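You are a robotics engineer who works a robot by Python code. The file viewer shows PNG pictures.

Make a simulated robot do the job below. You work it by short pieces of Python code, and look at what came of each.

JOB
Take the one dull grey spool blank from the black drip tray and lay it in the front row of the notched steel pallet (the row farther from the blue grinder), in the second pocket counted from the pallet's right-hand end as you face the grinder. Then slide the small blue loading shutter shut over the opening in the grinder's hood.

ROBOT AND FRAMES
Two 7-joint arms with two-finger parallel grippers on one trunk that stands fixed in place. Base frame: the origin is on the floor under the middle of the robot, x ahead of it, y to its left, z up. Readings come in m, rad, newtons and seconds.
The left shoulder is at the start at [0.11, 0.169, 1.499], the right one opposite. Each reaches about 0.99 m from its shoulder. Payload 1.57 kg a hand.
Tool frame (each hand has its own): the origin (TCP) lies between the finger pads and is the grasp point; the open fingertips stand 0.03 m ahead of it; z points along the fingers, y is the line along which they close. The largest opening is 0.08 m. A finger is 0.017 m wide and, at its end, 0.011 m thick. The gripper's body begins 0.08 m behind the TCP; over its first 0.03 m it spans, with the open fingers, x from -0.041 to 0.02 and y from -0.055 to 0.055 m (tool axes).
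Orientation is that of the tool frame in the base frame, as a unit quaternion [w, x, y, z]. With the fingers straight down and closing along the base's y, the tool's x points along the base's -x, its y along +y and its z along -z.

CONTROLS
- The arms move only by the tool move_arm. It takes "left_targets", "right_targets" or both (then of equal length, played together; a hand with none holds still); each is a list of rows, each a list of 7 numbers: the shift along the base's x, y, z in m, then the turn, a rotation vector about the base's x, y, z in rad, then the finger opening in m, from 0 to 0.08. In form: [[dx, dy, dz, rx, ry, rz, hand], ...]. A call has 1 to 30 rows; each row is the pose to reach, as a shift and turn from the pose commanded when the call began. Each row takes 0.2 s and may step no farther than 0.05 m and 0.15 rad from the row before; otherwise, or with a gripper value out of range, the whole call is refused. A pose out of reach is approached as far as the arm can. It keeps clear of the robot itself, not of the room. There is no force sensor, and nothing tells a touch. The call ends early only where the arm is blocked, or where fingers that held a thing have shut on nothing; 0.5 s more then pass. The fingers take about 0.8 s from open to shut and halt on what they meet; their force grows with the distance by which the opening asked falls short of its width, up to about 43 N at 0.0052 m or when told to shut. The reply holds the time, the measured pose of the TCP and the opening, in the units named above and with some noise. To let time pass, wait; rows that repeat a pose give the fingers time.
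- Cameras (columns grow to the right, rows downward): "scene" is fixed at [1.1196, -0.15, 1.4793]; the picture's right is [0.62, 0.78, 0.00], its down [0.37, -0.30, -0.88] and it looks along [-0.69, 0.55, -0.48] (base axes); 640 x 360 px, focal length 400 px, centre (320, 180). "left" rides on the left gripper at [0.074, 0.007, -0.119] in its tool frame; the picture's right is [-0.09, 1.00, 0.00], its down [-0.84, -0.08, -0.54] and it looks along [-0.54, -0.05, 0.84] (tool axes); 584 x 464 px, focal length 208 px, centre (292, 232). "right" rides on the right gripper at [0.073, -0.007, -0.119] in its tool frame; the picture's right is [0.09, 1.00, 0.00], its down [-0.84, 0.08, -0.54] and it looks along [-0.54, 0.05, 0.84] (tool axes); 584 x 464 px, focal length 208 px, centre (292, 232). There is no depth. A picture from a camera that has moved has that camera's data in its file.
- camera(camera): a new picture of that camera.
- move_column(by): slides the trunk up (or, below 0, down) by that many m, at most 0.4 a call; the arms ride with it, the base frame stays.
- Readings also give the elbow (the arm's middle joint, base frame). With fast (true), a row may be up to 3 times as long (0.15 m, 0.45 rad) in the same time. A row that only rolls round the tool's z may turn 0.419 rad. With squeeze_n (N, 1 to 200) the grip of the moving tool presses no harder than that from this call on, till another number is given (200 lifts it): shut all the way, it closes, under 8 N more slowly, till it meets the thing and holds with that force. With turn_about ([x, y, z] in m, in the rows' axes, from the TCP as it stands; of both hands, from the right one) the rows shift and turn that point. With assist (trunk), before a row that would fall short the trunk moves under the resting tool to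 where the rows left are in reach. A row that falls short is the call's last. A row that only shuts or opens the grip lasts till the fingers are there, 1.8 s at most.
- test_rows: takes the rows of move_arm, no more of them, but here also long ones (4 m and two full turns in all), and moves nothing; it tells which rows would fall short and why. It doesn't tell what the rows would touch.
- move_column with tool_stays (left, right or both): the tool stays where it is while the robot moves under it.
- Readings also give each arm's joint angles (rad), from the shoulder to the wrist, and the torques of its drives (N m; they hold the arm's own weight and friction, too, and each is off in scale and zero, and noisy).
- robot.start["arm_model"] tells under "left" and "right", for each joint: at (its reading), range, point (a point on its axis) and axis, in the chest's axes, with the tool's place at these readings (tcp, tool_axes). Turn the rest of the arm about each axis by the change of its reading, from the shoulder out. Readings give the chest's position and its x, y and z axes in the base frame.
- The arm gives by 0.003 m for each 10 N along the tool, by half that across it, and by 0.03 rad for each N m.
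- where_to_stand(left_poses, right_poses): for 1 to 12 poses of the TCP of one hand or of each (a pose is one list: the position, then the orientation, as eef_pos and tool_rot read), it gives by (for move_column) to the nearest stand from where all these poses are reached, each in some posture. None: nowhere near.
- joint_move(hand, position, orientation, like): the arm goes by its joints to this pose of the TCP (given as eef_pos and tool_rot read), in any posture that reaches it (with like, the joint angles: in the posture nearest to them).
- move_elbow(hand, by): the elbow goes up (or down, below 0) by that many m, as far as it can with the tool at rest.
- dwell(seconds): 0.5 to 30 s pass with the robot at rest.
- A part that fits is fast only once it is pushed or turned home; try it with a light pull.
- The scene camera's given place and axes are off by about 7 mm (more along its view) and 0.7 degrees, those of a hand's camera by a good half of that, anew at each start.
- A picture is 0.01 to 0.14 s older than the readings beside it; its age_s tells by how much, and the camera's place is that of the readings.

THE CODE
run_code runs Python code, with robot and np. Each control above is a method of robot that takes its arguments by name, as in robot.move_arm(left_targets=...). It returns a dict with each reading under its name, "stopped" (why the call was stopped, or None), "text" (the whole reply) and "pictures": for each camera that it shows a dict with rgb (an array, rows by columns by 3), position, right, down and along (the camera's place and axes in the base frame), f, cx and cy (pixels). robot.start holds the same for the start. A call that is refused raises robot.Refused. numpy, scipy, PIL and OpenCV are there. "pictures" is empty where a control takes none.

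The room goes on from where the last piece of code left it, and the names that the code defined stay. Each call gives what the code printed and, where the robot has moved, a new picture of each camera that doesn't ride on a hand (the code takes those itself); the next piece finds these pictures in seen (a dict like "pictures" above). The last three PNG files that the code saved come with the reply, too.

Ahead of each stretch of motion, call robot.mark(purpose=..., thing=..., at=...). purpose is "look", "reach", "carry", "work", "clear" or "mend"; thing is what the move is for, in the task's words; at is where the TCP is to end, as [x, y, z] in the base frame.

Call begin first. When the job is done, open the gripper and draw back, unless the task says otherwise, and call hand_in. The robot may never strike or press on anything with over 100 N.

Request:
begin()

```text
The code runs in /workdir/runs/start0.
clock: 0.0
left_eef_pos: [0.6557, 0.1694, 1.2307]
left_tool_rot: [0.0, -0.001, 1.0, 0.001]
left_width: 0.08
left_joint angles: [0.843, 0.63, -0.525, 0.091, 0.319, -0.691, 0.344]
left_joint torques: [0.4, 8.62, 3.0, 3.05, -0.02, 0.11, -0.03]
left_elbow: [0.4705, 0.2345, 1.4509]
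right_eef_pos: [0.5939, 0.0374, 1.2312]
right_tool_rot: [-0.001, 0.0, 1.0, 0.0]
right_width: 0.0801
right_joint angles: [0.567, 0.644, -0.599, 0.099, 0.384, -0.691, 0.798]
right_joint torques: [-0.72, 8.31, 3.81, 3.61, -0.02, -0.03, -0.06]
right_elbow: [0.4575, -0.1001, 1.45]
trunk travel left (down, up): [-0.813, 0.077]
chest position: [0.0048, 0.0014, 1.414]
chest axes: [[1.0, 0.0004, -0.0033], [-0.0004, 1.0, -0.0005], [0.0033, 0.0005, 1.0]]
at 0 s; pictures: scene
```

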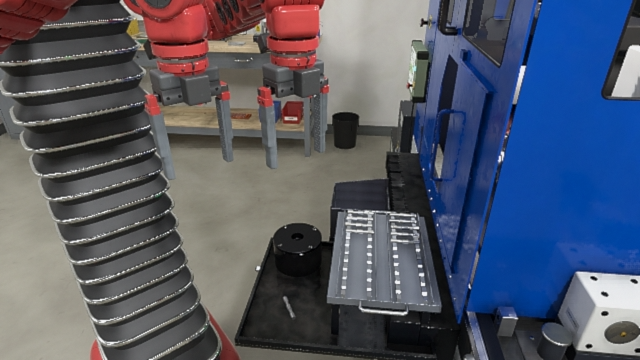

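```python
from PIL import Image
import json
print(robot.start.keys())
print(robot.start['arm_model'])
P={}
for c in ['scene','left','right']:
    r=robot.camera(camera=c)
    p=r['pictures'][c]; P[c]=p
    print(c,{k:v for k,v in p.items() if k!='rgb'})
    im=Image.fromarray(p['rgb']); im.resize((im.width*2,im.height*2),Image.LANCZOS).save(f'{c}0.png')
```

```text
dict_keys(['stopped', 'text', 'clock', 'left_eef_pos', 'left_tool_rot', 'left_width', 'left_joint angles', 'left_joint torques', 'left_elbow', 'right_eef_pos', 'right_tool_rot', 'right_width', 'right_joint angles', 'right_joint torques', 'right_elbow', 'trunk travel left (down, up)', 'chest position', 'chest axes', 'pictures', 'arm_model'])
{'left': {'at': [0.84387, 0.63094, -0.52622, 0.09111, 0.31887, -0.6915, 0.34418], 'range': [[-2.46091, 2.46091], [-0.41888, 0.64577], [-0.62832, 0.62832], [-0.29671, 0.64577], [-2.86234, 2.86234], [-0.68068, 0.68068], [-3.00197, 3.00197]], 'point': [[0.105, 0.1686, 0.086], [0.1645, 0.235, -0.0628], [0.2537, 0.2919, -0.0285], [0.4652, 0.2332, 0.0374], [0.5125, 0.2162, 0.0655], [0.6454, 0.1686, 0.0374], [0.6458, 0.1686, -0.0225]], 'axis': [[-0.0033, -0.0005, 1.0], [2.2416, -1.9938, 0.0064], [-0.4268, -0.4738, 1.8956], [-0.7059, -3.7794, -1.1035], [-0.8216, 0.2957, -0.4873], [-1.0124, -2.824, -0.0069], [-0.0059, -0.0003, 1.0]], 'slides': [False, False, False, False, False, False, False], 'tcp': [0.6467, 0.1686, -0.1775], 'tool_axes': [[-1.0, 0.0001, -0.0059], [0.0001, 1.0, 0.0003], [0.0059, 0.0003, -1.0]]}, 'right': {'at': [0.56688, 0.6442, -0.59778, 0.09913, 0.3838, -0.69028, 0.79709], 'range': [[-2.46091, 2.46091], [-0.41888, 0.64577], [-0.62832, 0.62832], [-0.29671, 0.64577], [-2.86234, 2.86234], [-0.68068, 0.68068], [-3.00197, 3.00197]], 'point': [[0.105, -0.1701, 0.0858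], [0.1813, -0.2183, -0.061], [0.2816, -0.2438, -0.0235], [0.4498, -0.1014, 0.0383], [0.4849, -0.0652, 0.0661], [0.5836, 0.0357, 0.0376], [0.584, 0.0358, -0.0224]], 'axis': [[0.0033, 0.0005, -1.0], [-1.611, -2.5308, -0.0067], [0.6036, -0.3793, -1.8686], [2.145, -3.1061, 1.3233], [0.6105, 0.6275, 0.4833], [2.1465, -2.0958, 0.0098], [0.0053, 0.0008, -1.0]], 'slides': [False, False, False, False, False, False, False], 'tcp': [0.5848, 0.0359, -0.1774], 'tool_axes': [[-1.0, -0.0002, -0.0053], [-0.0002, 1.0, 0.0008], [0.0053, 0.0008, -1.0]]}}
scene {'position': array([ 1.1196, -0.15  ,  1.4793]), 'right': array([0.6241, 0.7813, 0.    ]), 'down': array([ 0.3713, -0.2966, -0.8798]), 'along': array([-0.6874,  0.5491, -0.4753]), 'f': 399.9, 'cx': 320.0, 'cy': 180.0, 'age_s': 0.108}
left {'position': array([0.5805, 0.1769, 1.3493]), 'right': array([ 0.0909,  0.9959, -0.0012]), 'down': array([ 0.8376, -0.0758,  0.5409]), 'along': array([ 0.5386, -0.0502, -0.8411]), 'f': 207.9, 'cx': 292.0, 'cy': 232.0, 'age_s': 0.03}
right {'position': array([0.5206, 0.0303, 1.3501]), 'right': array([-9.260e-02,  9.957e-01, -6.000e-04]), 'down': array([0.8367, 0.0782, 0.542 ]), 'along': array([ 0.5397,  0.0497, -0.8403]), 'f': 207.9, 'cx': 292.0, 'cy': 232.0, 'age_s': 0.043}
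at 0 s; pictures: scene0.png, left0.png, right0.png
```

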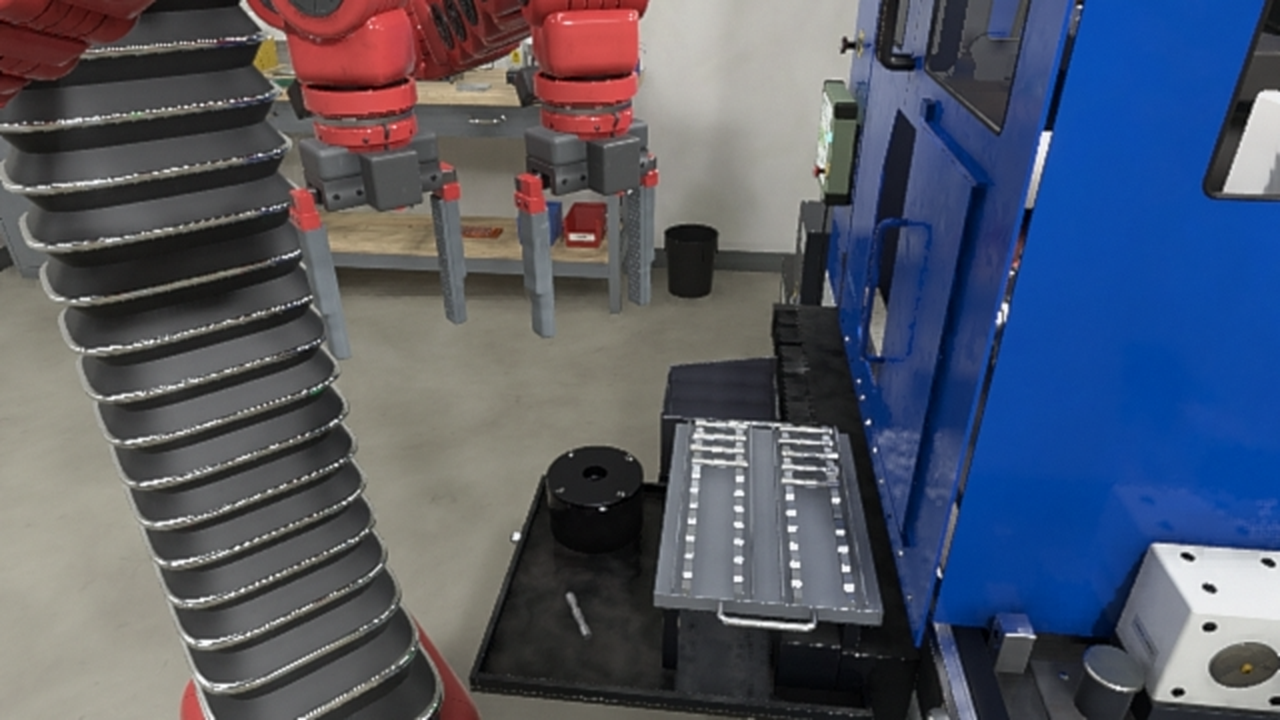

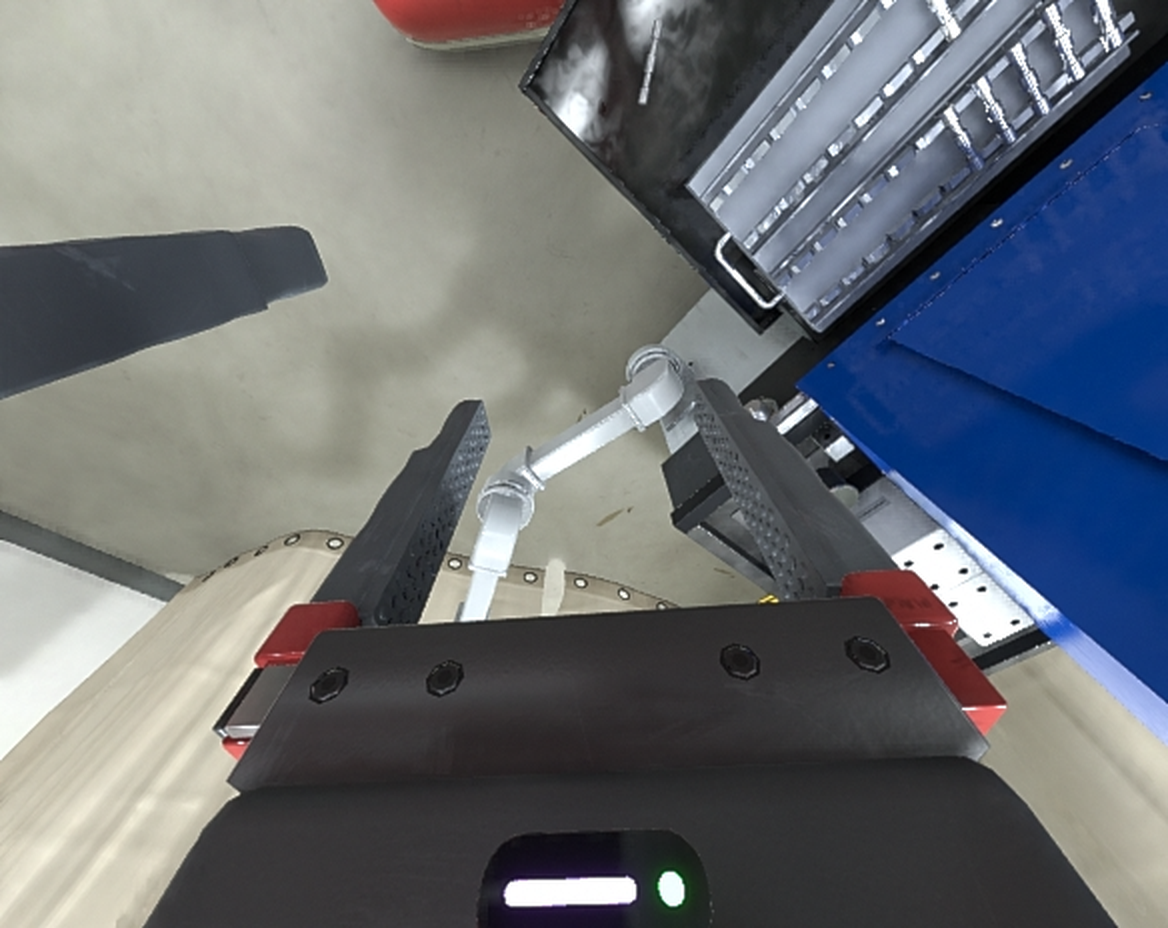

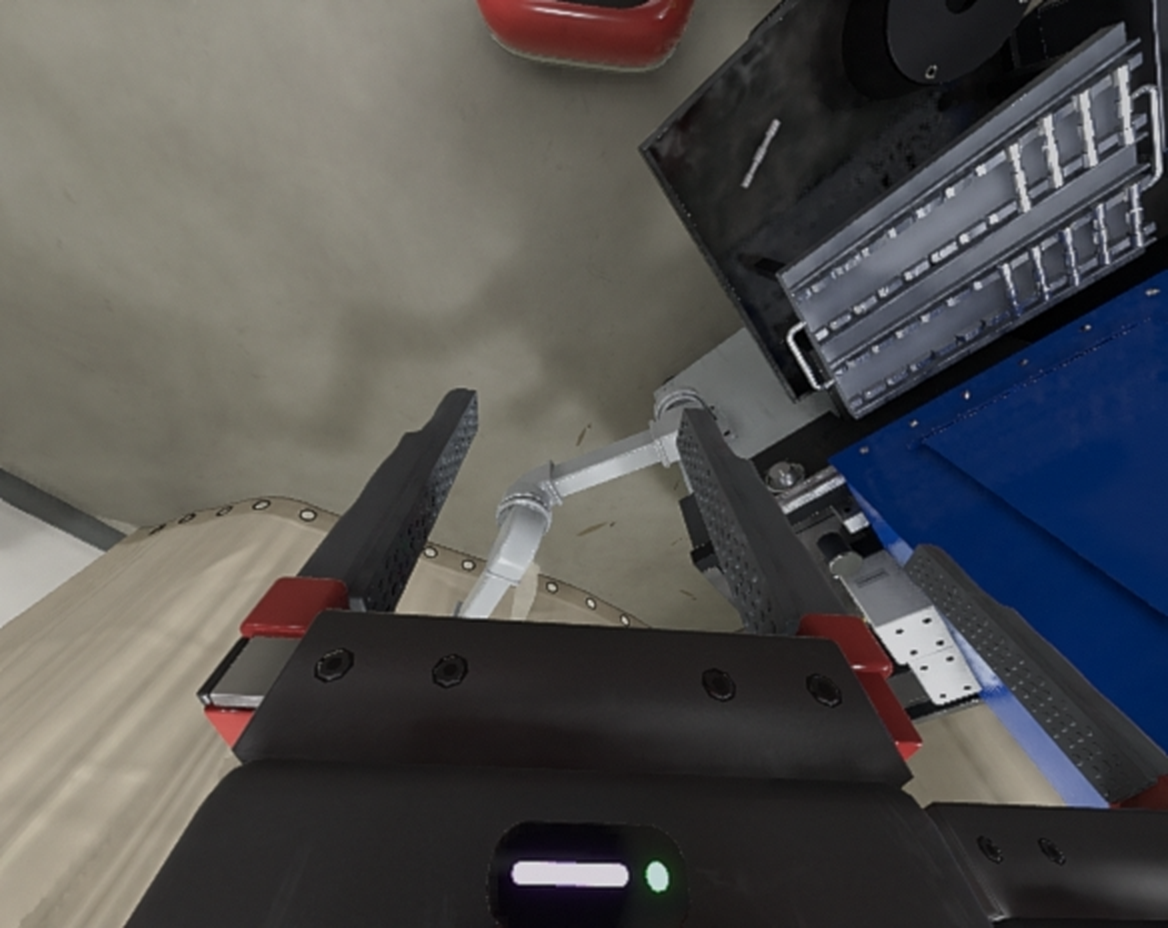

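```python
from PIL import ImageDraw
import cv2
def zoom(p,box,s,name,grid=10,gamma=1.0):
    rgb=p['rgb'] if isinstance(p,dict) else p
    x0,y0,x1,y1=box
    a=(255*(rgb[y0:y1,x0:x1]/255.)**gamma).astype(np.uint8)
    im=Image.fromarray(a).resize(((x1-x0)*s,(y1-y0)*s),Image.BICUBIC)
    d=ImageDraw.Draw(im)
    for x in range((x0//grid+1)*grid,x1,grid):
        d.line([((x-x0)*s,0),((x-x0)*s,8)],fill=(255,255,0)); d.text(((x-x0)*s+2,8),str(x),fill=(255,255,0))
    for y in range((y0//grid+1)*grid,y1,grid):
        d.line([(0,(y-y0)*s),(8,(y-y0)*s)],fill=(255,255,0)); d.text((10,(y-y0)*s-4),str(y),fill=(255,255,0))
    im.save(name); return im
def ray(p,u,v):
    d=p['along']+p['right']*(u-p['cx'])/p['f']+p['down']*(v-p['cy'])/p['f']
    return np.array(p['position']),d/np.linalg.norm(d)
def tri(obs):
    A=np.zeros((3,3));b=np.zeros(3);R=[ray(*o) for o in obs]
    for o,d in R:
        M=np.eye(3)-np.outer(d,d);A+=M;b+=M@o
    X=np.linalg.solve(A,b)
    return X,[round(float(np.linalg.norm(np.cross(X-o,d))),4) for o,d in R]
def proj(p,X):
    d=np.array(X)-p['position'];z=d@p['along']
    return np.array([p['cx']+p['f']*(d@p['right'])/z,p['cy']+p['f']*(d@p['down'])/z]).T
def onz(p,u,v,z):
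    o,d=ray(p,u,v);return o+d*(z-o[2])/d[2]
def avg(c,n=6):
    ps=[robot.camera(camera=c)['pictures'][c] for i in range(n)]
    p=dict(ps[-1]);p['rgb']=np.mean([q['rgb'] for q in ps],0).astype(np.uint8)
    for k in ['position','right','down','along']: p[k]=np.mean([q[k] for q in ps],0)
    return p
np.set_printoptions(precision=4,suppress=True)
P={c:avg(c) for c in ['scene','left','right']}
zoom(P['scene'],(310,195,460,325),8,'a.png')
zoom(P['left'],(250,0,584,200),4,'b.png',20)
zoom(P['right'],(310,0,584,230),5,'c.png',20)
```

```text
at 0 s; pictures: a.png, b.png, c.png
```

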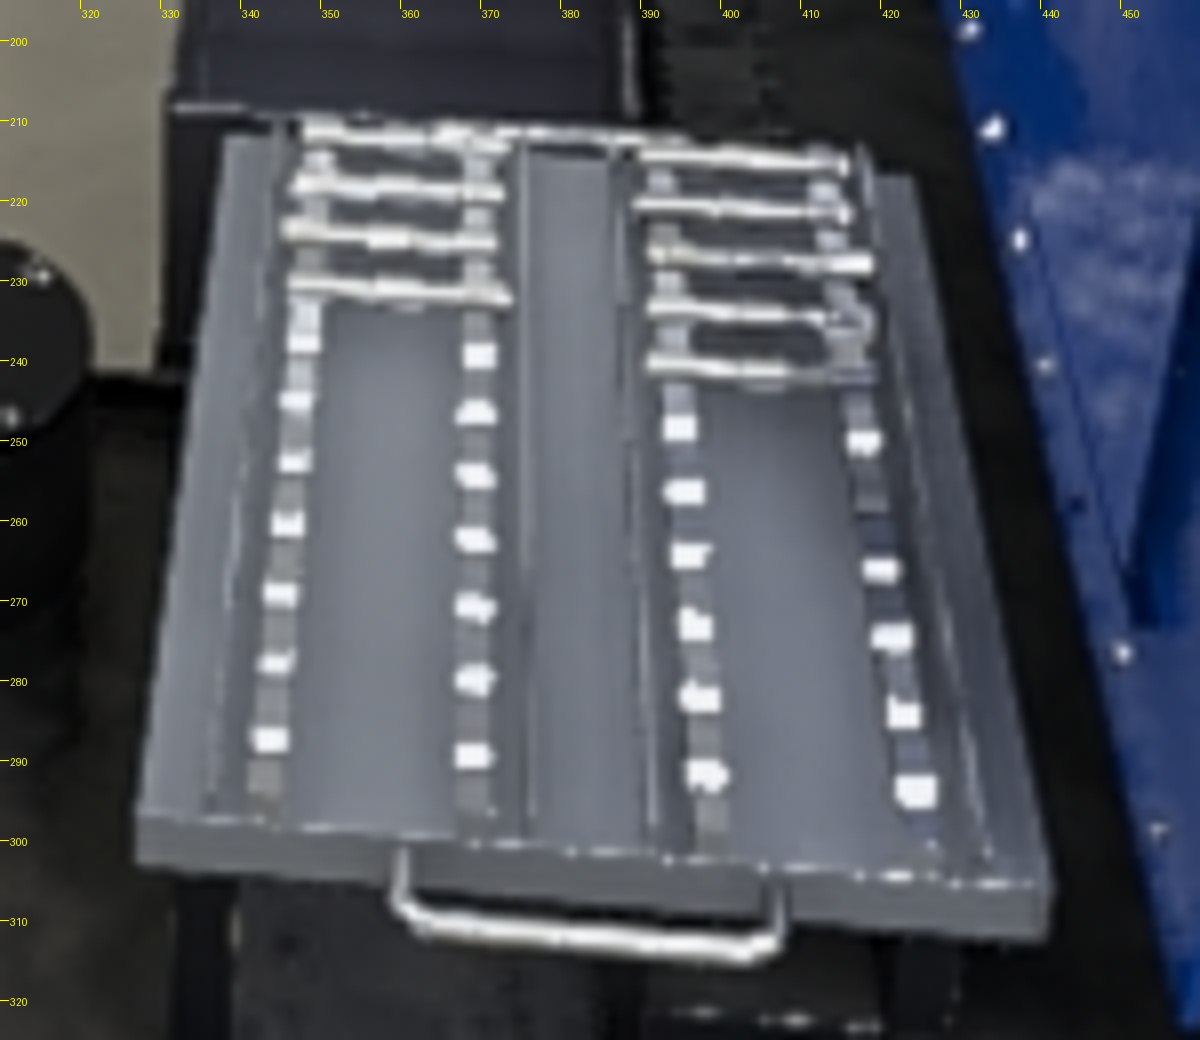

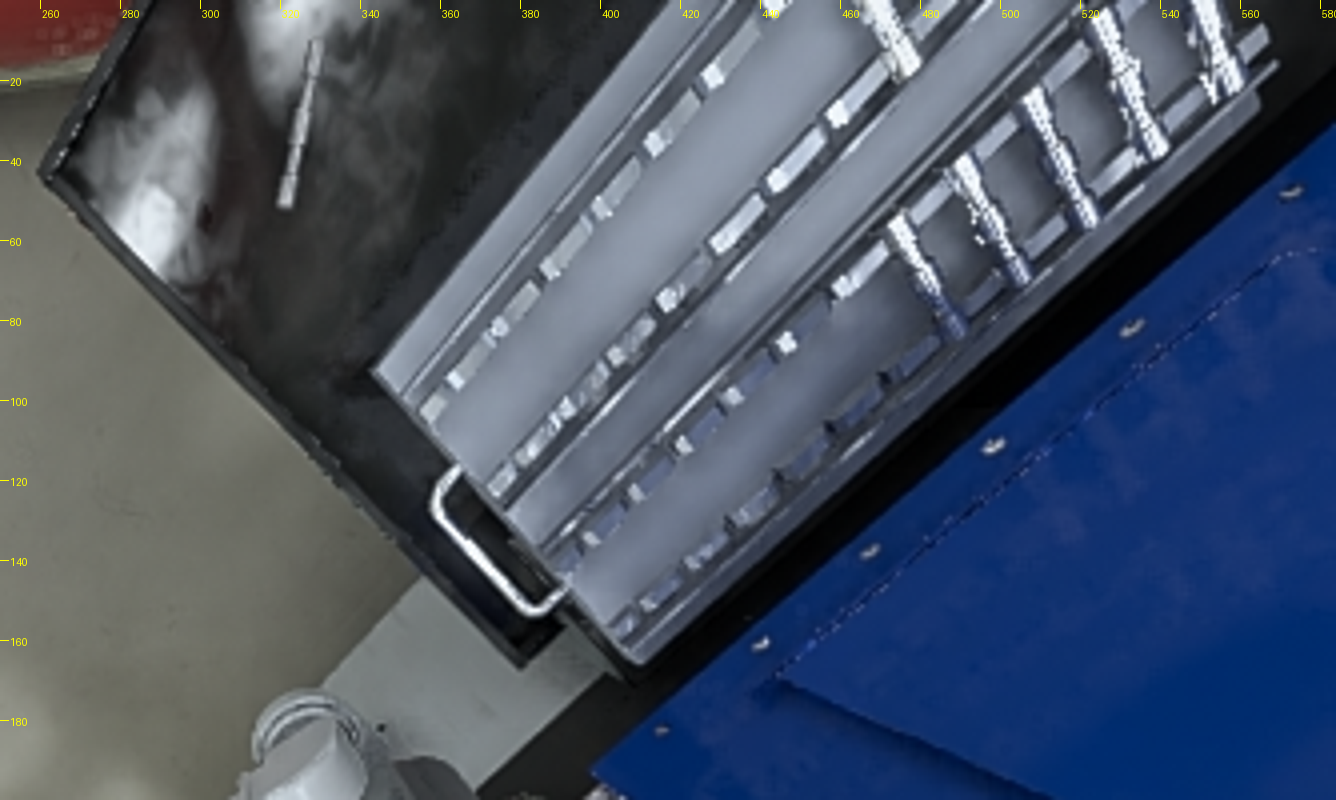

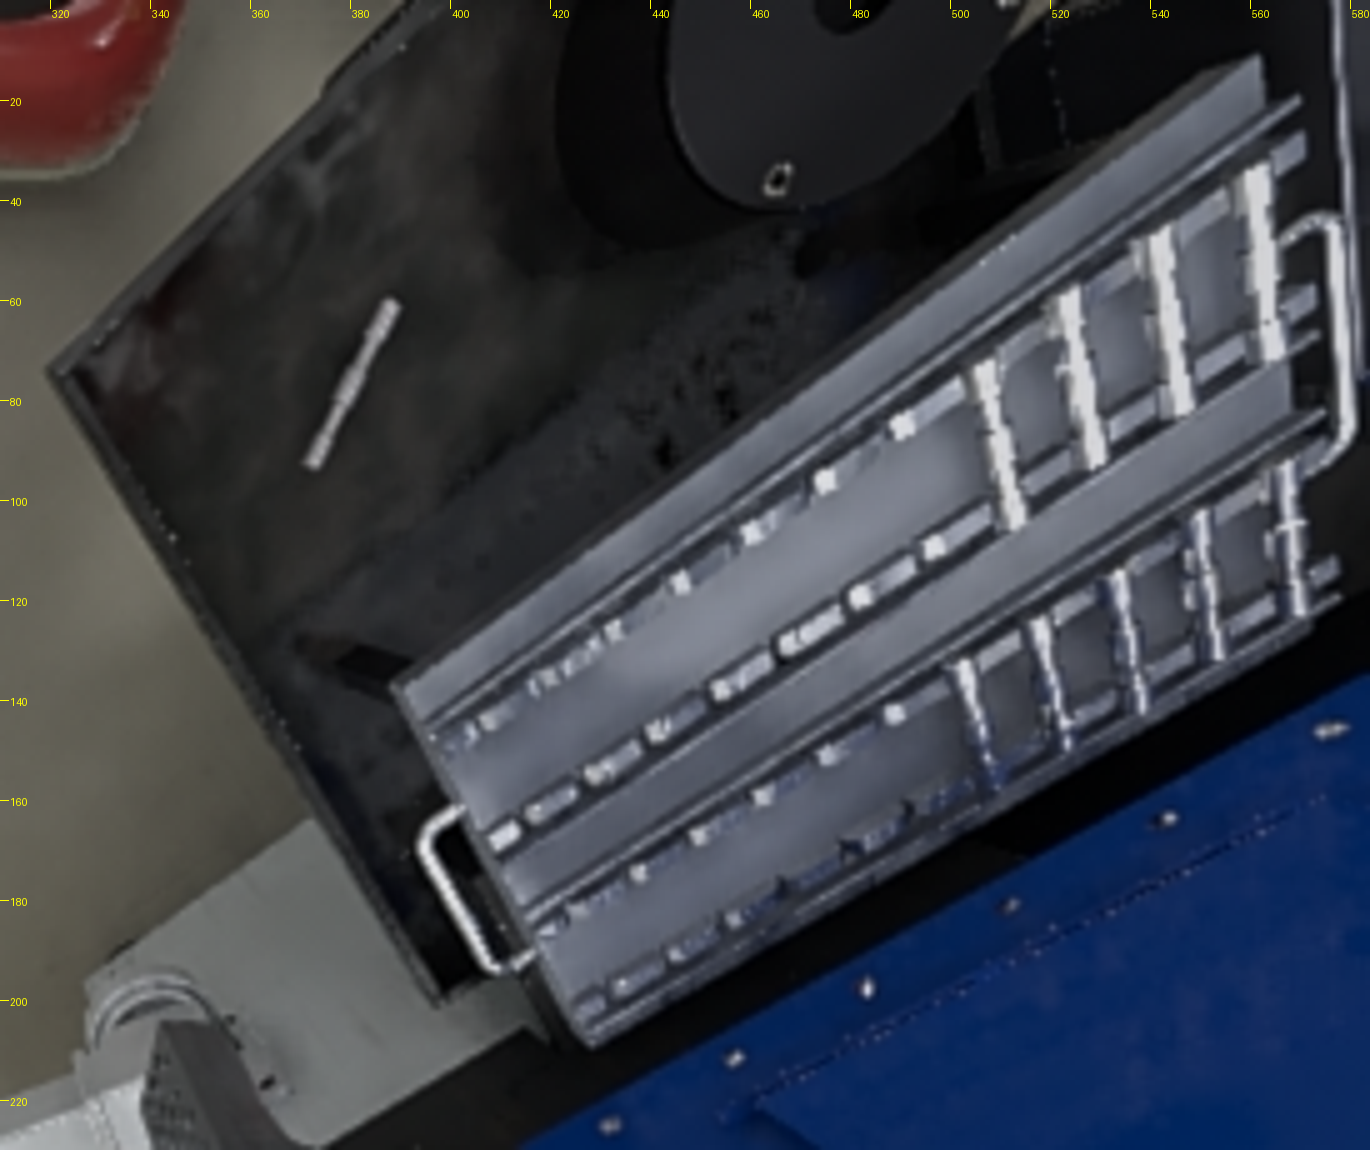

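```python
zoom(P['scene'],(225,215,345,355),8,'a.png',gamma=0.7)
zoom(P['scene'],(400,20,540,200),7,'b.png',gamma=0.7)
zoom(P['scene'],(400,160,540,340),7,'c.png',gamma=0.7)
S,L,R_=P['scene'],P['left'],P['right']
pts={'pal_fr':[(S,327.3,296.5),(L,342.5,92.5),(R_,388,137)],
'pal_br':[(S,441.5,305.5),(L,409.5,166),(R_,428.5,209.5)],
'tray_fr':[(S,235.5,338),(L,259.5,43.5),(R_,319.3,74)],
'sp1':[(S,284.5,297),(L,329,10),(R_,388.5,60)],
'sp2':[(S,293.5,317.5),(L,321,52),(R_,372,93.5)],
'pal_fl':[(S,338,212),(R_,561.5,11)],
'n1a':[(S,343.7,287.3),(L,364,95),(R_,407.5,144)],
'n2a':[(S,344.5,277.8),(L,374.5,82),(R_,419,136.5)],
'n7a':[(S,348,237.7),(R_,490.5,85)],
'n7b':[(S,370,239.5),(L,459.5,28),(R_,496.7,109.4)],
'n2b':[(S,369.3,280),(L,391.5,102),(R_,429,154.5)],
'scr1':[(S,454.7,298.7),(L,415.3,182.5),(R_,432,225)],
'scr2':[(S,450.3,276.5),(L,440.3,161),(R_,457,211.5)],
'scr3':[(S,444.6,258),(L,467.3,137.7),(R_,483.4,197.5)],
'scr4':[(S,440.6,240.5),(L,498.3,111.3),(R_,512,181)],
'scr5':[(S,437.5,225),(L,533,82),(R_,543.5,163.7)],
'scr6':[(S,434,211),(L,573,47.7),(R_,576,146)],
}
X={}
for k,o in pts.items():
    X[k],e=tri(o);print(k,X[k],e)
```

```text
pal_fr [0.5815 0.2897 0.7845] [0.0115, 0.0019, 0.0121]
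pal_br [0.7665 0.4802 0.7812] [0.0106, 0.0045, 0.0083]
tray_fr [0.4624 0.1044 0.6755] [0.006, 0.0032, 0.0089]
sp1 [0.4182 0.2759 0.6686] [0.0082, 0.0009, 0.0088]
sp2 [0.4906 0.2561 0.6651] [0.0071, 0.0017, 0.0084]
pal_fl [0.3353 0.5385 0.7937] [0.0111, 0.0111]
n1a [0.5907 0.3362 0.7944] [0.0087, 0.0018, 0.0088]
n2a [0.5702 0.3559 0.7981] [0.0095, 0.003, 0.0092]
n7a [0.4583 0.4687 0.7997] [0.0107, 0.0107]
n7b [0.4986 0.513  0.7957] [0.0122, 0.0038, 0.0096]
n2b [0.6103 0.4017 0.793 ] [0.0097, 0.0026, 0.0082]
scr1 [0.7958 0.479  0.8261] [0.0096, 0.0032, 0.0086]
scr2 [0.7467 0.5304 0.8251] [0.0113, 0.0044, 0.0085]
scr3 [0.6978 0.5767 0.8263] [0.01, 0.0047, 0.0072]
scr4 [0.6482 0.6259 0.8261] [0.0119, 0.0046, 0.0083]
scr5 [0.5999 0.6754 0.8262] [0.0137, 0.0055, 0.0087]
scr6 [0.5523 0.7202 0.8293] [0.0152, 0.0064, 0.0102]
at 0 s; pictures: a.png, b.png, c.png
```

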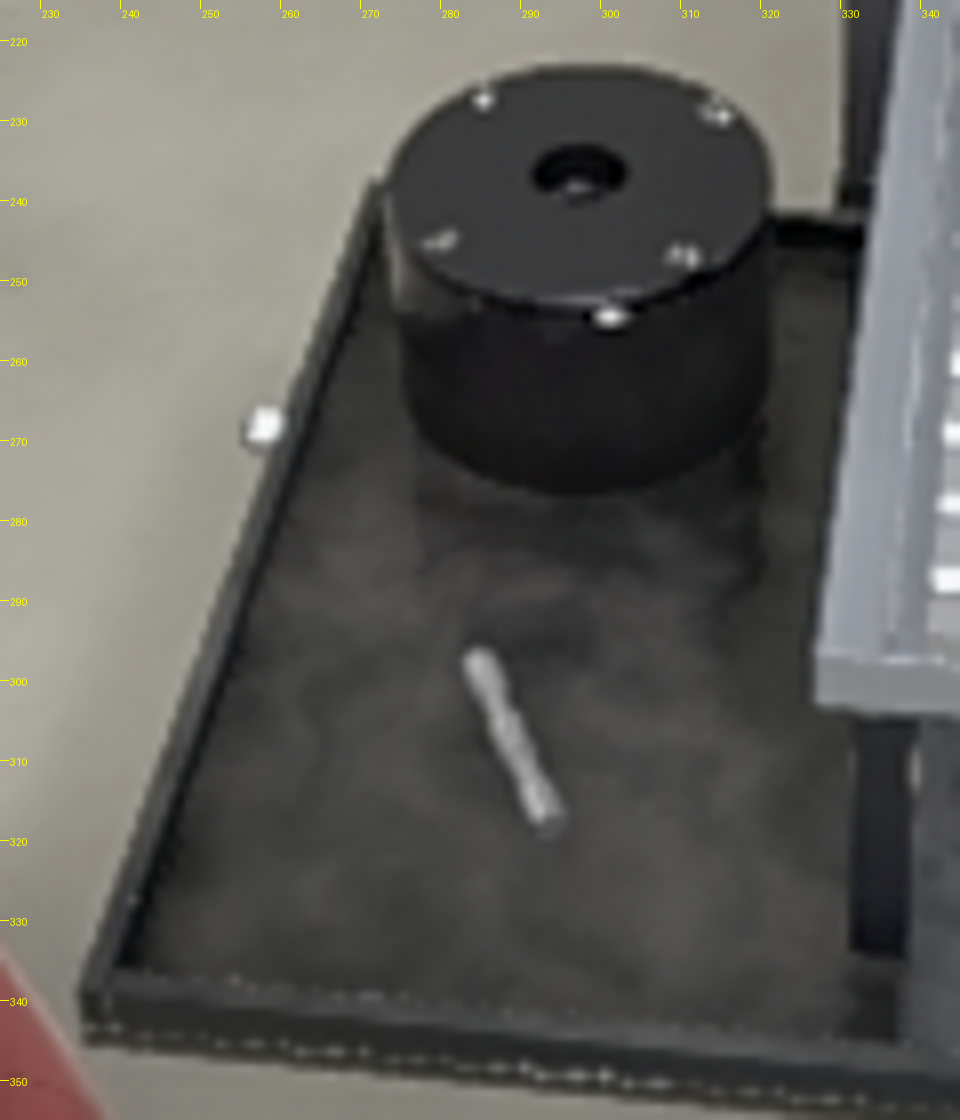

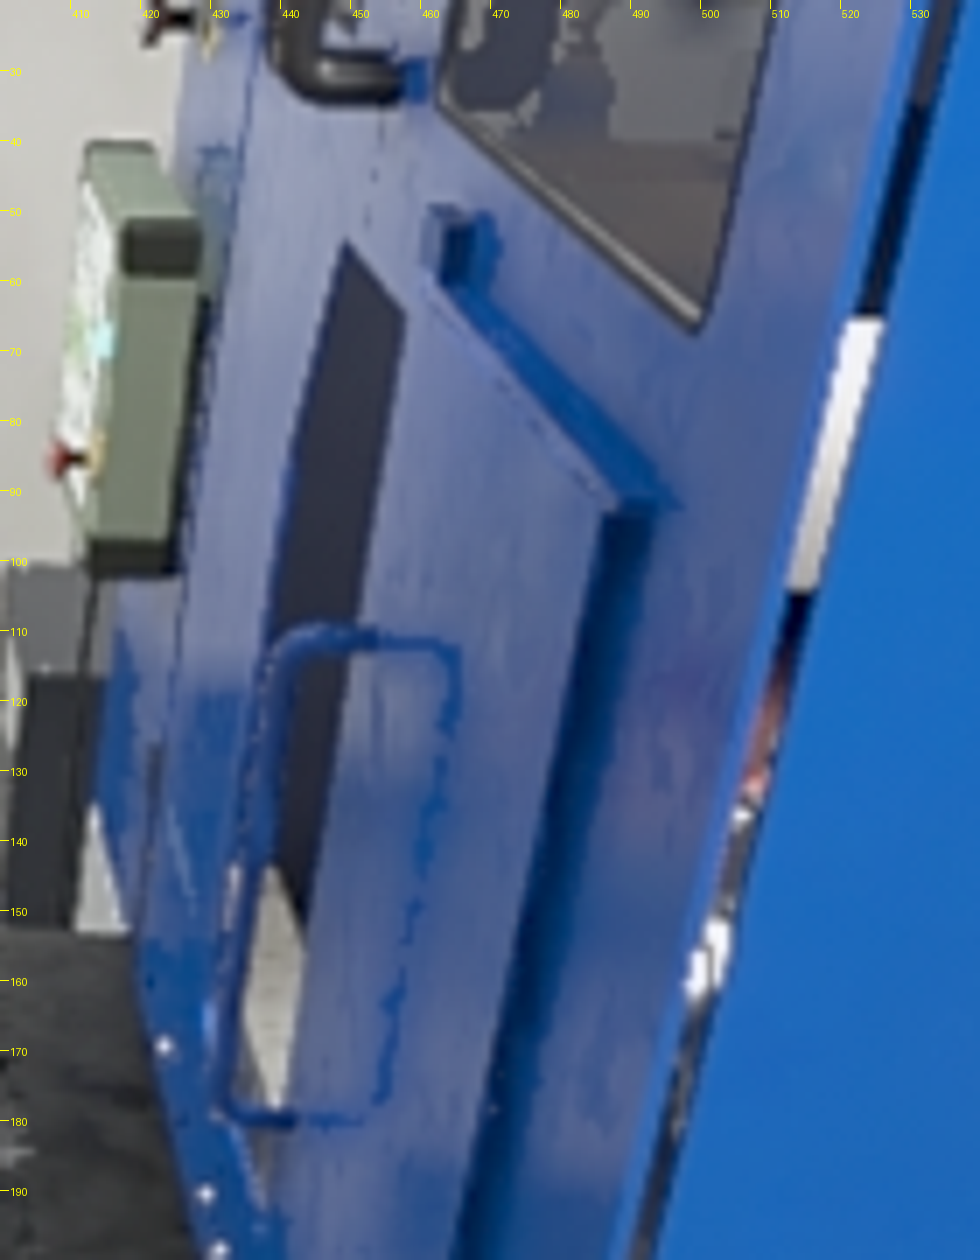

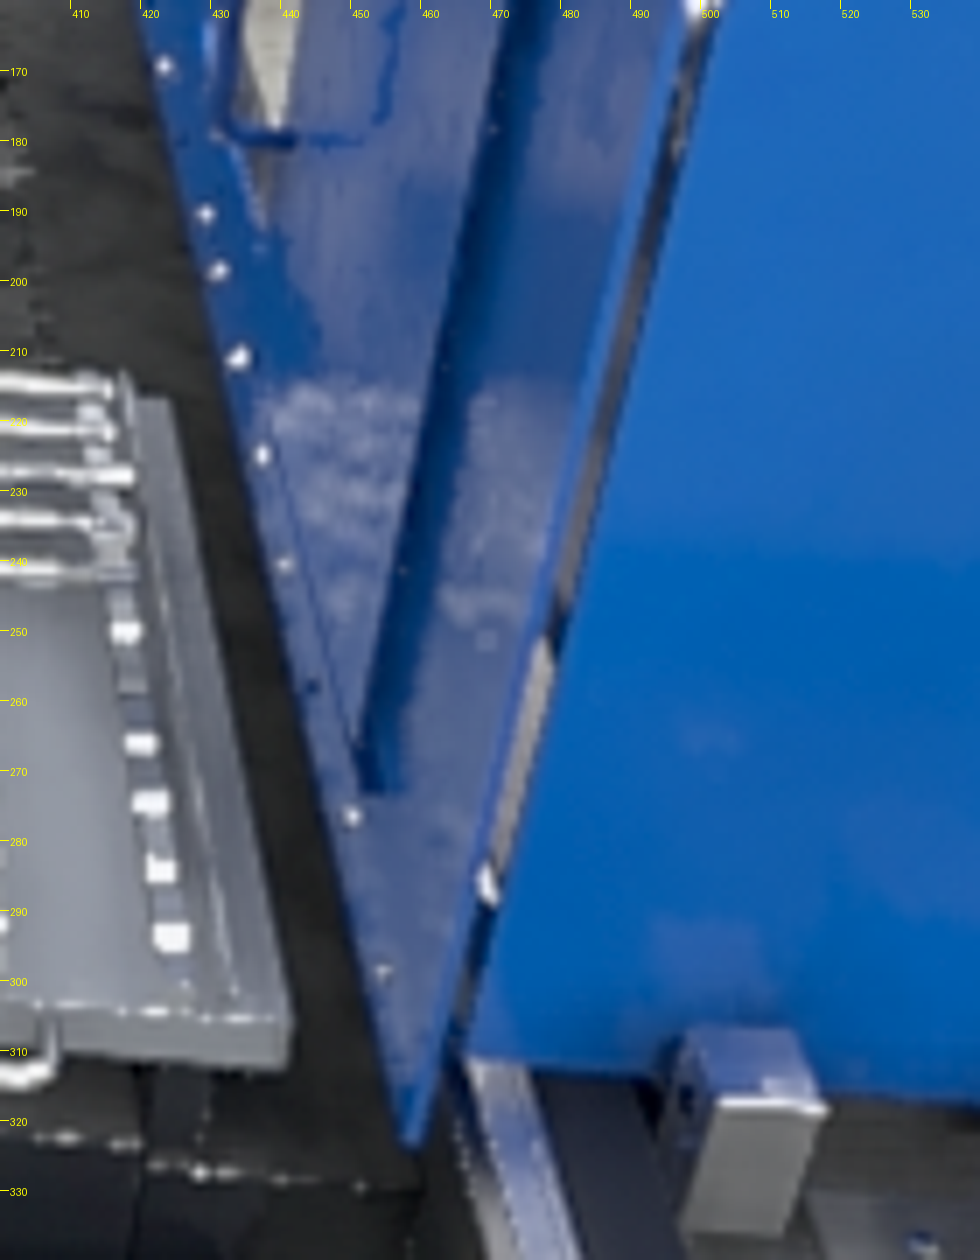

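```python
from scipy.spatial.transform import Rotation as Ro
N=np.array([1,1,0])/2**.5; T=np.array([-1,1,0])/2**.5; Z=np.array([0,0,1.])
def onn(p,u,v,n):
    o,d=ray(p,u,v);return o+d*(n-o@N)/(d@N)
def ntz(X): return np.array([X@N,X@T,X[2]])
for k,(u,v,n) in {'h top bar':(440,115,.85),'h bot bar':(431.5,177,.85),'h top foot':(453,110.5,.89),'h bot foot':(442,180,.89),'sh top right':(486.5,93,.89),'sh top left':(459,60,.89),'sh bot right':(451,272,.89),'open top left':(449.5,54.5,.901),'open top r':(458,64.5,.901),'open bot':(438,193,.901),'open bot l':(431.5,175,.901)}.items():
    x=onn(S,u,v,n);print(k,x,ntz(x))
for k in X: print(k,ntz(X[k]))
def quat(R):
    q=Ro.from_matrix(R).as_quat();return [q[3],q[0],q[1],q[2]]
def mat(q): return Ro.from_quat([q[1],q[2],q[3],q[0]]).as_matrix()
D0=np.array([[-1,0,0],[0,1,0],[0,0,-1.]])
def down(yaw,pitch=0): return Ro.from_euler('z',yaw,degrees=True).as_matrix()@Ro.from_euler('y',-pitch,degrees=True).as_matrix()@D0
poses=[[.455,.266,.69]+quat(down(-15)),[.455,.266,.87]+quat(down(-15)),[.59,.379,.82]+quat(down(45)),[.59,.379,.88]+quat(down(45))]
for i in range(4): print(robot.where_to_stand(left_poses=[poses[i]])['text'])
print(robot.where_to_stand(left_poses=poses)['text'])
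for pit in (90,70,50):
    p2=[list(N*.85+T*.09+Z*1.1)+quat(down(45,pit)),list(N*.85+T*.3+Z*1.1)+quat(down(45,pit)),list(N*.75+T*.09+Z*1.1)+quat(down(45,pit))]
    print(pit,robot.where_to_stand(left_poses=p2)['text'],robot.where_to_stand(left_poses=poses+p2)['text'])
```

```text
h top bar [0.6393 0.5628 1.1945] [ 0.85   -0.0541  1.1945]
h bot bar [0.6453 0.5568 1.0486] [ 0.85   -0.0626  1.0486]
h top foot [0.6219 0.6368 1.1845] [0.89   0.0105 1.1845]
h bot foot [0.625  0.6336 1.0063] [0.89   0.0061 1.0063]
sh top right [0.7784 0.4803 1.2887] [ 0.89   -0.2108  1.2887]
sh top left [0.6065 0.6522 1.293 ] [0.89   0.0323 1.293 ]
sh bot right [0.7809 0.4777 0.9019] [ 0.89   -0.2144  0.9019]
open top left [0.4947 0.7795 1.2725] [0.901  0.2014 1.2725]
open top r [0.5769 0.6973 1.2721] [0.901  0.0852 1.2721]
open bot [0.583  0.6912 0.9288] [0.901  0.0765 0.9288]
open bot l [0.495  0.7792 0.9195] [0.901  0.201  0.9195]
pal_fr [ 0.6161 -0.2063  0.7845]
pal_br [ 0.8816 -0.2025  0.7812]
tray_fr [ 0.4008 -0.2531  0.6755]
sp1 [ 0.4908 -0.1006  0.6686]
sp2 [ 0.528  -0.1658  0.6651]
pal_fl [0.6179 0.1437 0.7937]
n1a [ 0.6554 -0.1799  0.7944]
n2a [ 0.6549 -0.1515  0.7981]
n7a [0.6555 0.0073 0.7997]
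n7b [0.7153 0.0102 0.7957]
n2b [ 0.7156 -0.1475  0.793 ]
scr1 [ 0.9014 -0.224   0.8261]
scr2 [ 0.903  -0.153   0.8251]
scr3 [ 0.9012 -0.0857  0.8263]
scr4 [ 0.9009 -0.0158  0.8261]
scr5 [0.9018 0.0534 0.8262]
scr6 [0.8998 0.1187 0.8293]
by: -0.1
by: 0.0
by: -0.2
by: -0.1
by: -0.1
90 by: -0.1 by: -0.1
70 by: 0.0 by: -0.1
50 by: 0.0 by: -0.1
at 0 s; pictures: scene
```

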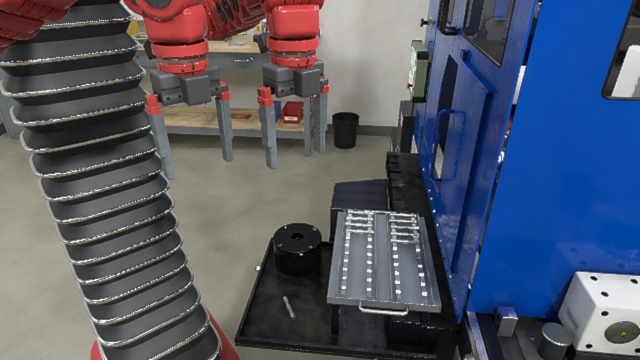

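```python
from scipy.optimize import least_squares
AM=robot.start['arm_model']['left']
def fk(q,chest=np.array([0.0048,0.0014,1.414]),am=AM):
    Rr=np.eye(3);t=np.zeros(3);pts=[]
    for i in range(7):
        p=np.array(am['point'][i]);a=np.array(am['axis'][i])
        pts.append(Rr@p+t+chest)
        Ri=Ro.from_rotvec(a*(q[i]-am['at'][i])).as_matrix()
        t=t+Rr@(p-Ri@p);Rr=Rr@Ri
    return Rr@np.array(am['tcp'])+t+chest,Rr@np.array(am['tool_axes']).T,np.array(pts)
rng=np.array(AM['range'])
def ik(p,Rm,q0,dz):
    ch=np.array([0.0048,0.0014,1.414+dz])
    def f(q):
        a,b,_=fk(q,ch);return np.r_[(a-p)*100,Ro.from_matrix(b@Rm.T).as_rotvec()*30,0.3*((q-rng.mean(1))/(rng[:,1]-rng[:,0])*2)**3]
    s=least_squares(f,np.clip(q0,rng[:,0]+1e-3,rng[:,1]-1e-3),bounds=(rng[:,0],rng[:,1]))
    return s.x,np.linalg.norm(s.fun[:6]),fk(s.x,ch)[2]
q0=np.array(robot.start['left_joint angles'])
for dz in (-.1,-.2,-.3,-.4):
    print(dz);q=q0
    for p,Rm in [([.47,.25,.87],down(-15)),([.455,.266,.69],down(-15)),([.59,.379,.88],down(45)),([.59,.379,.82],down(45)),(N*.75+T*.0+Z*1.1,down(45,70)),(N*.85+T*.0+Z*1.1,down(45,70)),(N*.85+T*.2+Z*1.1,down(45,70)),(N*.85+T*.0+Z*1.1,down(45,90)),(N*.85+T*.2+Z*1.1,down(45,90))]:
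        q,e,pts_=ik(np.array(p),Rm,q,dz);print(np.round((q-rng.mean(1))/(rng[:,1]-rng[:,0])*2,2),round(e,2),pts_[3])
```

```text
-0.1
[ 0.32  0.75 -0.78 -0.99 -0.03 -0.19  0.  ] 0.01 [0.4936 0.2436 1.2748]
[ 0.41  0.25 -0.74 -0.77 -0.44 -0.33  0.22] 0.01 [0.4364 0.2907 1.0938]
[ 0.35  0.7  -0.5  -0.56 -0.03 -0.55  0.19] 0.0 [0.4813 0.3557 1.2508]
[ 0.31  0.59 -0.37 -0.48 -0.05 -0.54  0.18] 0.0 [0.4849 0.3514 1.1925]
[ 0.44  1.   -1.   -1.   -0.48 -0.3   0.79] 13.23 [0.4402 0.2706 1.3449]
[ 0.57  0.81 -1.   -1.   -0.8  -0.42  0.95] 5.33 [0.397  0.3879 1.2939]
[ 0.77  0.78 -1.   -1.   -1.   -0.41  1.  ] 4.31 [0.2543 0.5017 1.2841]
[ 0.65  0.52 -1.   -1.   -0.98 -0.75  0.9 ] 3.91 [0.3443 0.4442 1.2108]
[ 0.78  0.63 -1.   -1.   -1.   -0.63  0.95] 5.62 [0.2521 0.505  1.2436]
-0.2
[ 0.36  1.   -0.86 -1.    0.19 -0.33 -0.19] 2.13 [0.4624 0.2449 1.2584]
[ 0.43  0.46 -1.   -0.95 -0.36 -0.27  0.28] 0.06 [0.4524 0.2736 1.0961]
[ 0.37  0.9  -0.55 -0.64  0.05 -0.6   0.17] 0.0 [0.4684 0.3455 1.2389]
[ 0.36  0.78 -0.54 -0.6   0.   -0.57  0.19] 0.0 [0.4767 0.3537 1.1872]
[ 0.45  1.   -1.   -1.   -0.54 -0.36  0.84] 14.27 [0.439  0.2745 1.2449]
[ 0.55  1.   -1.   -1.   -0.76 -0.3   0.98] 6.3 [0.4027 0.353  1.2448]
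[ 0.81  0.76 -1.   -0.59 -1.   -0.    0.95] 6.42 [0.2202 0.5152 1.1794]
[ 0.57  0.83 -1.   -1.   -0.85 -0.6   0.98] 7.21 [0.3931 0.3909 1.2005]
[ 0.77  0.79 -1.   -1.   -1.   -0.6   1.  ] 6.71 [0.2603 0.4985 1.1875]
-0.3
[ 0.47  1.   -1.   -0.48  0.15 -0.83 -0.07] 10.97 [0.4312 0.2965 1.1449]
[ 0.38  0.81 -0.89 -1.    0.05 -0.2  -0.06] 0.02 [0.4729 0.2649 1.0954]
[-0.05  0.97  0.66 -0.41 -0.08 -0.84  0.03] 0.01 [0.4532 0.2634 1.1624]
[-0.03  0.9   0.62 -0.48 -0.05 -0.74  0.03] 0.0 [0.4647 0.2758 1.1364]
[-0.15  1.    1.    0.2  -0.06 -0.82 -0.12] 8.8 [0.4037 0.259  1.1447]
[-0.08  1.    1.   -0.05  0.03 -0.57 -0.15] 2.08 [0.3866 0.3028 1.1447]
[ 0.13  1.    1.   -0.14  0.19 -0.63 -0.29] 1.03 [0.2806 0.4251 1.1444]
[-0.06  1.    1.   -0.27  0.13 -0.23 -0.24] 5.96 [0.3798 0.3162 1.1447]
[ 0.22  1.    1.   -0.79  0.6  -0.46 -0.8 ] 2.55 [0.2248 0.4546 1.1442]
-0.4
[ 0.53  1.   -1.   -0.22  0.19 -1.   -0.04] 13.54 [0.4117 0.3378 1.0448]
[ 0.37  1.   -0.81 -1.    0.18 -0.35 -0.2 ] 4.19 [0.4626 0.2636 1.0627]
[-0.06  1.    0.61 -0.24 -0.11 -1.    0.02] 2.33 [0.4551 0.2494 1.0781]
[-0.06  1.    0.66 -0.34 -0.1  -0.92  0.02] 0.01 [0.449  0.2558 1.0749]
[-0.12  1.    1.    0.4  -0.   -0.98 -0.13] 2.62 [0.3961 0.2809 1.0447]
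[ 0.06  0.84  0.76  0.39  0.1  -0.92 -0.04] 0.01 [0.4045 0.3729 1.0107]
[ 0.32  0.83  0.62  0.37  0.26 -0.93 -0.05] 0.01 [0.2661 0.5131 1.0104]
[ 0.15  0.63  0.73  0.67  0.17 -0.84  0.09] 0.0 [0.3665 0.4343 0.9279]
[ 0.38  0.67  0.62  0.57  0.32 -0.75  0.05] 0.0 [0.2217 0.5362 0.9377]
at 0 s; pictures: none, as the robot has not moved
```

```python
def nq(q): return np.round((q-rng.mean(1))/(rng[:,1]-rng[:,0])*2,2)
rs=np.random.RandomState(0)
for dz in (-.12,0.0):
  for pit in (40,60,80):
    sols=[]
    for k in range(8):
        q,e,pp=ik(N*.84+T*.0+Z*1.1,down(45,pit),rng[:,0]+rs.rand(7)*(rng[:,1]-rng[:,0]),dz)
        if e<.3 and not any(np.abs(nq(q)-nq(s)).max()<.15 for s in sols):
            sols.append(q);q2,e2,pp2=ik(N*.84+T*.2+Z*1.1,down(45,pit),q,dz)
            print(dz,pit,nq(q),round(e,2),pp[3],'->',nq(q2),round(e2,2))
```

```text
-0.12 40 [-0.02  0.88  0.91 -0.24  0.02 -0.6  -0.12] 0.01 [0.399  0.3351 1.2988] -> [ 0.18  0.84  0.85 -0.22  0.12 -0.68 -0.24] 0.01
-0.12 40 [ 0.    0.57  0.81 -0.33 -0.93  0.39  0.93] 0.01 [0.4229 0.3362 1.1897] -> [ 0.2   0.63  0.67 -0.37 -0.88  0.42  0.8 ] 0.0
-0.12 40 [ 0.58  0.4  -0.82 -0.05  0.87  0.55 -0.98] 0.01 [0.3756 0.4261 1.1338] -> [ 0.83  0.64 -1.   -0.51  0.99  0.28 -1.  ] 0.33
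-0.12 40 [ 0.1   0.49  0.83  0.41  0.22 -0.96  0.06] 0.01 [0.3601 0.4087 1.1625] -> [ 0.27  0.54  0.77  0.3   0.27 -0.92 -0.07] 0.01
-0.12 40 [ 0.48  0.45 -0.84  0.53 -0.29 -1.   -0.1 ] 0.01 [0.4338 0.3541 1.1526] -> [ 0.68  0.47 -0.84  0.44 -0.16 -1.   -0.14] 0.01
-0.12 60 [ 0.42  0.32 -0.76  0.76 -0.26 -0.89 -0.18] 0.01 [0.4424 0.3077 1.0964] -> [ 0.63  0.3  -0.73  0.7  -0.1  -0.95 -0.21] 0.01
-0.12 60 [ 0.17  0.32  0.76  0.7   0.23 -0.87  0.17] 0.01 [0.308  0.4322 1.0983] -> [ 0.37  0.37  0.68  0.59  0.33 -0.79  0.04] 0.0
-0.12 60 [-0.07  0.82  0.86 -0.67 -0.62  0.03  0.55] 0.01 [0.4351 0.2877 1.2806] -> [ 0.12  0.66  0.81 -0.5  -0.66  0.27  0.6 ] 0.0
-0.12 80 [ 0.51  0.03 -0.78  0.25  0.93  0.17  0.91] 0.0 [0.3811 0.3006 1.0278] -> [ 0.74  0.01 -1.    0.05  1.    0.19  0.76] 1.54
-0.12 80 [ 0.18  0.16  0.67  0.79  0.1  -0.7   0.2 ] 0.0 [0.2872 0.4073 1.0344] -> [ 0.4   0.24  0.6   0.69  0.28 -0.58  0.06] 0.0
0.0 40 [ 0.46  0.86 -0.63 -0.75 -0.2  -0.19  0.32] 0.01 [0.4318 0.4038 1.4193] -> [ 0.52  0.81 -0.41 -0.87 -0.47  0.01  0.46] 0.0
0.0 40 [ 0.04  0.7   0.58 -0.77 -0.72  0.04  0.69] 0.01 [0.4636 0.3294 1.3525] -> [ 0.21  0.61  0.55 -0.6  -0.74  0.22  0.65] 0.0
0.0 40 [ 0.61  0.74 -0.69 -0.8   0.63  0.07 -0.57] 0.01 [0.3375 0.498  1.3714] -> [ 0.54  0.81 -0.   -0.87  0.48 -0.16 -0.6 ] 0.02
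0.0 40 [ 0.14  0.3   0.72  0.44  0.21 -0.84  0.09] 0.0 [0.3369 0.4075 1.2065] -> [ 0.31  0.37  0.66  0.33  0.27 -0.8  -0.06] 0.0
0.0 60 [-0.01  0.59  0.68 -0.57 -0.39  0.07  0.43] 0.0 [0.458  0.3013 1.3108] -> [ 0.18  0.54  0.61 -0.52 -0.49  0.23  0.47] 0.0
0.0 60 [ 0.59  0.72 -0.7  -0.74  0.28  0.15 -0.24] 0.0 [0.3552 0.4843 1.3645] -> [ 0.63  0.77 -0.56 -0.75 -0.1   0.09  0.08] 0.0
0.0 60 [ 0.55 -0.   -0.73  0.11  0.85  0.21  0.99] 0.01 [0.3566 0.3226 1.1305] -> [ 0.75  0.03 -0.82 -0.05  0.96  0.21  0.83] 0.0
0.0 80 [-0.09  0.04  0.76 -0.09 -0.37 -0.1   0.66] 0.0 [0.3519 0.2769 1.146 ] -> [ 0.19  0.12  0.59  0.03 -0.43  0.1   0.61] 0.0
0.0 80 [ 0.   -0.04  0.73 -0.12 -0.91 -0.12 -0.91] 0.01 [0.2963 0.3234 1.125 ] -> [ 0.22 -0.03  0.56  0.1  -0.91 -0.04 -1.  ] 6.86
0.0 80 [ 0.03 -0.02  0.93 -0.07  0.89 -0.09 -0.49] 0.02 [0.2759 0.3614 1.1746] -> [ 0.4   0.12  0.47  0.53  0.28 -0.4  -0.05] 0.0
0.0 80 [ 0.15  0.02  0.53  0.62 -0.01 -0.48  0.21] 0.0 [0.2806 0.3535 1.0974] -> [ 0.4   0.12  0.47  0.53  0.28 -0.4  -0.05] 0.0
at 0 s; pictures: none, as the robot has not moved
```

```python
from scipy.spatial.transform import Slerp
from scipy.interpolate import CubicSpline
st=robot.start
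def cur(): return np.array(st['left_eef_pos']),mat(st['left_tool_rot'])
def plan(wps,w=None,step=0.04,rstep=0.12,ease=True,nmin=1):
    """wps: list of (pos,R); smooth path from the present pose"""
    p0,R0=cur();w0=st['left_width']
    Ps=np.array([p0]+[np.array(a) for a,b in wps]);Rs=Ro.from_matrix([R0]+[b for a,b in wps])
    c=np.maximum(np.linalg.norm(np.diff(Ps,axis=0),axis=1)/step,(Rs[1:]*Rs[:-1].inv()).magnitude()/rstep)
    s=np.r_[0,np.cumsum(c)];sp=CubicSpline(s,Ps,bc_type='natural');sl=Slerp(s,Rs)
    n=max(nmin,int(np.ceil(s[-1]))+(1 if ease else 0))
    v=np.ones(n)
    if ease and n>2: v[0]=v[-1]=.5
    u=np.minimum(np.cumsum(v)/v.sum(),1)
    rows=[]
    for x in u:
        ww=w if np.isscalar(w) else w[0]+(w[1]-w[0])*x
        rows.append([float(a) for a in np.r_[sp(x*s[-1])-p0,(sl(x*s[-1])*Rs[0].inv()).as_rotvec(),ww]])
    return rows
def show(r):
    print({k:r[k] for k in ['stopped','clock','left_eef_pos','left_tool_rot','left_width','left_joint torques','chest position']},nq(np.array(r['left_joint angles'])))
def go(rows,**k):
    global st
    st=robot.move_arm(left_targets=rows,**k);show(st);return st
V={'S':P['scene'],'L0':P['left'],'R0':P['right']}
robot.mark(purpose='reach',thing='dull grey spool blank',at=[0.455,0.266,0.692])
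st=robot.move_column(by=-0.13);show(st)
V['L1']=avg('left');V['R1']=avg('right')
rows=plan([([.50,.245,.90],down(-12))],(0.08,0.04))
print(len(rows),robot.test_rows(left_targets=rows)['text'])
rows2=plan([([.50,.245,.90],down(-12)),([.455,.266,.78],down(-15)),([.455,.266,.69],down(-15)),([.47,.28,.86],down(0)),([.59,.379,.87],down(45)),([.59,.379,.82],down(45))],0.04,step=.05,rstep=.15)
print(len(rows2),robot.test_rows(left_targets=rows2)['text'])
zoom(V['L1'],(0,0,584,464),2,'a.png',50);zoom(V['R1'],(0,0,584,464),2,'b.png',50)
```

```text
{'stopped': None, 'clock': 2.2, 'left_eef_pos': [0.6533, 0.1696, 1.1014], 'left_tool_rot': [-0.001, -0.001, 1.0, 0.0], 'left_width': 0.08, 'left_joint torques': [0.39, 8.41, 3.11, 2.91, -0.14, -0.02, -0.09], 'chest position': [0.004, 0.0006, 1.2833]} [ 0.34  0.98 -0.84 -0.18  0.11 -1.02  0.12]
8 left hand would fall short: row 2, 3, 4, 5, 6, 7, 8 (row 2: joint 3, 6 at its end (1 is at the shoulder); short by 0.018 m and 0.017 rad; the last pose is in reach with the trunk moved by 0.05 m; with assist the robot looks for a place from which the rows are in reach)
21 left hand would fall short: row 2, 3, 4, 5, 6, 7, 8, 9, 10, 11, 12, 13, 14, 15, 16, 17, 18, 19, 20, 21 (row 2: joint 3, 6 at its end (1 is at the shoulder); short by 0.036 m and 0.035 rad; another posture of the arm reaches the last pose; with assist the robot looks for a place from which the rows are in reach)
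at 2 s; pictures: scene, a.png, b.png
```

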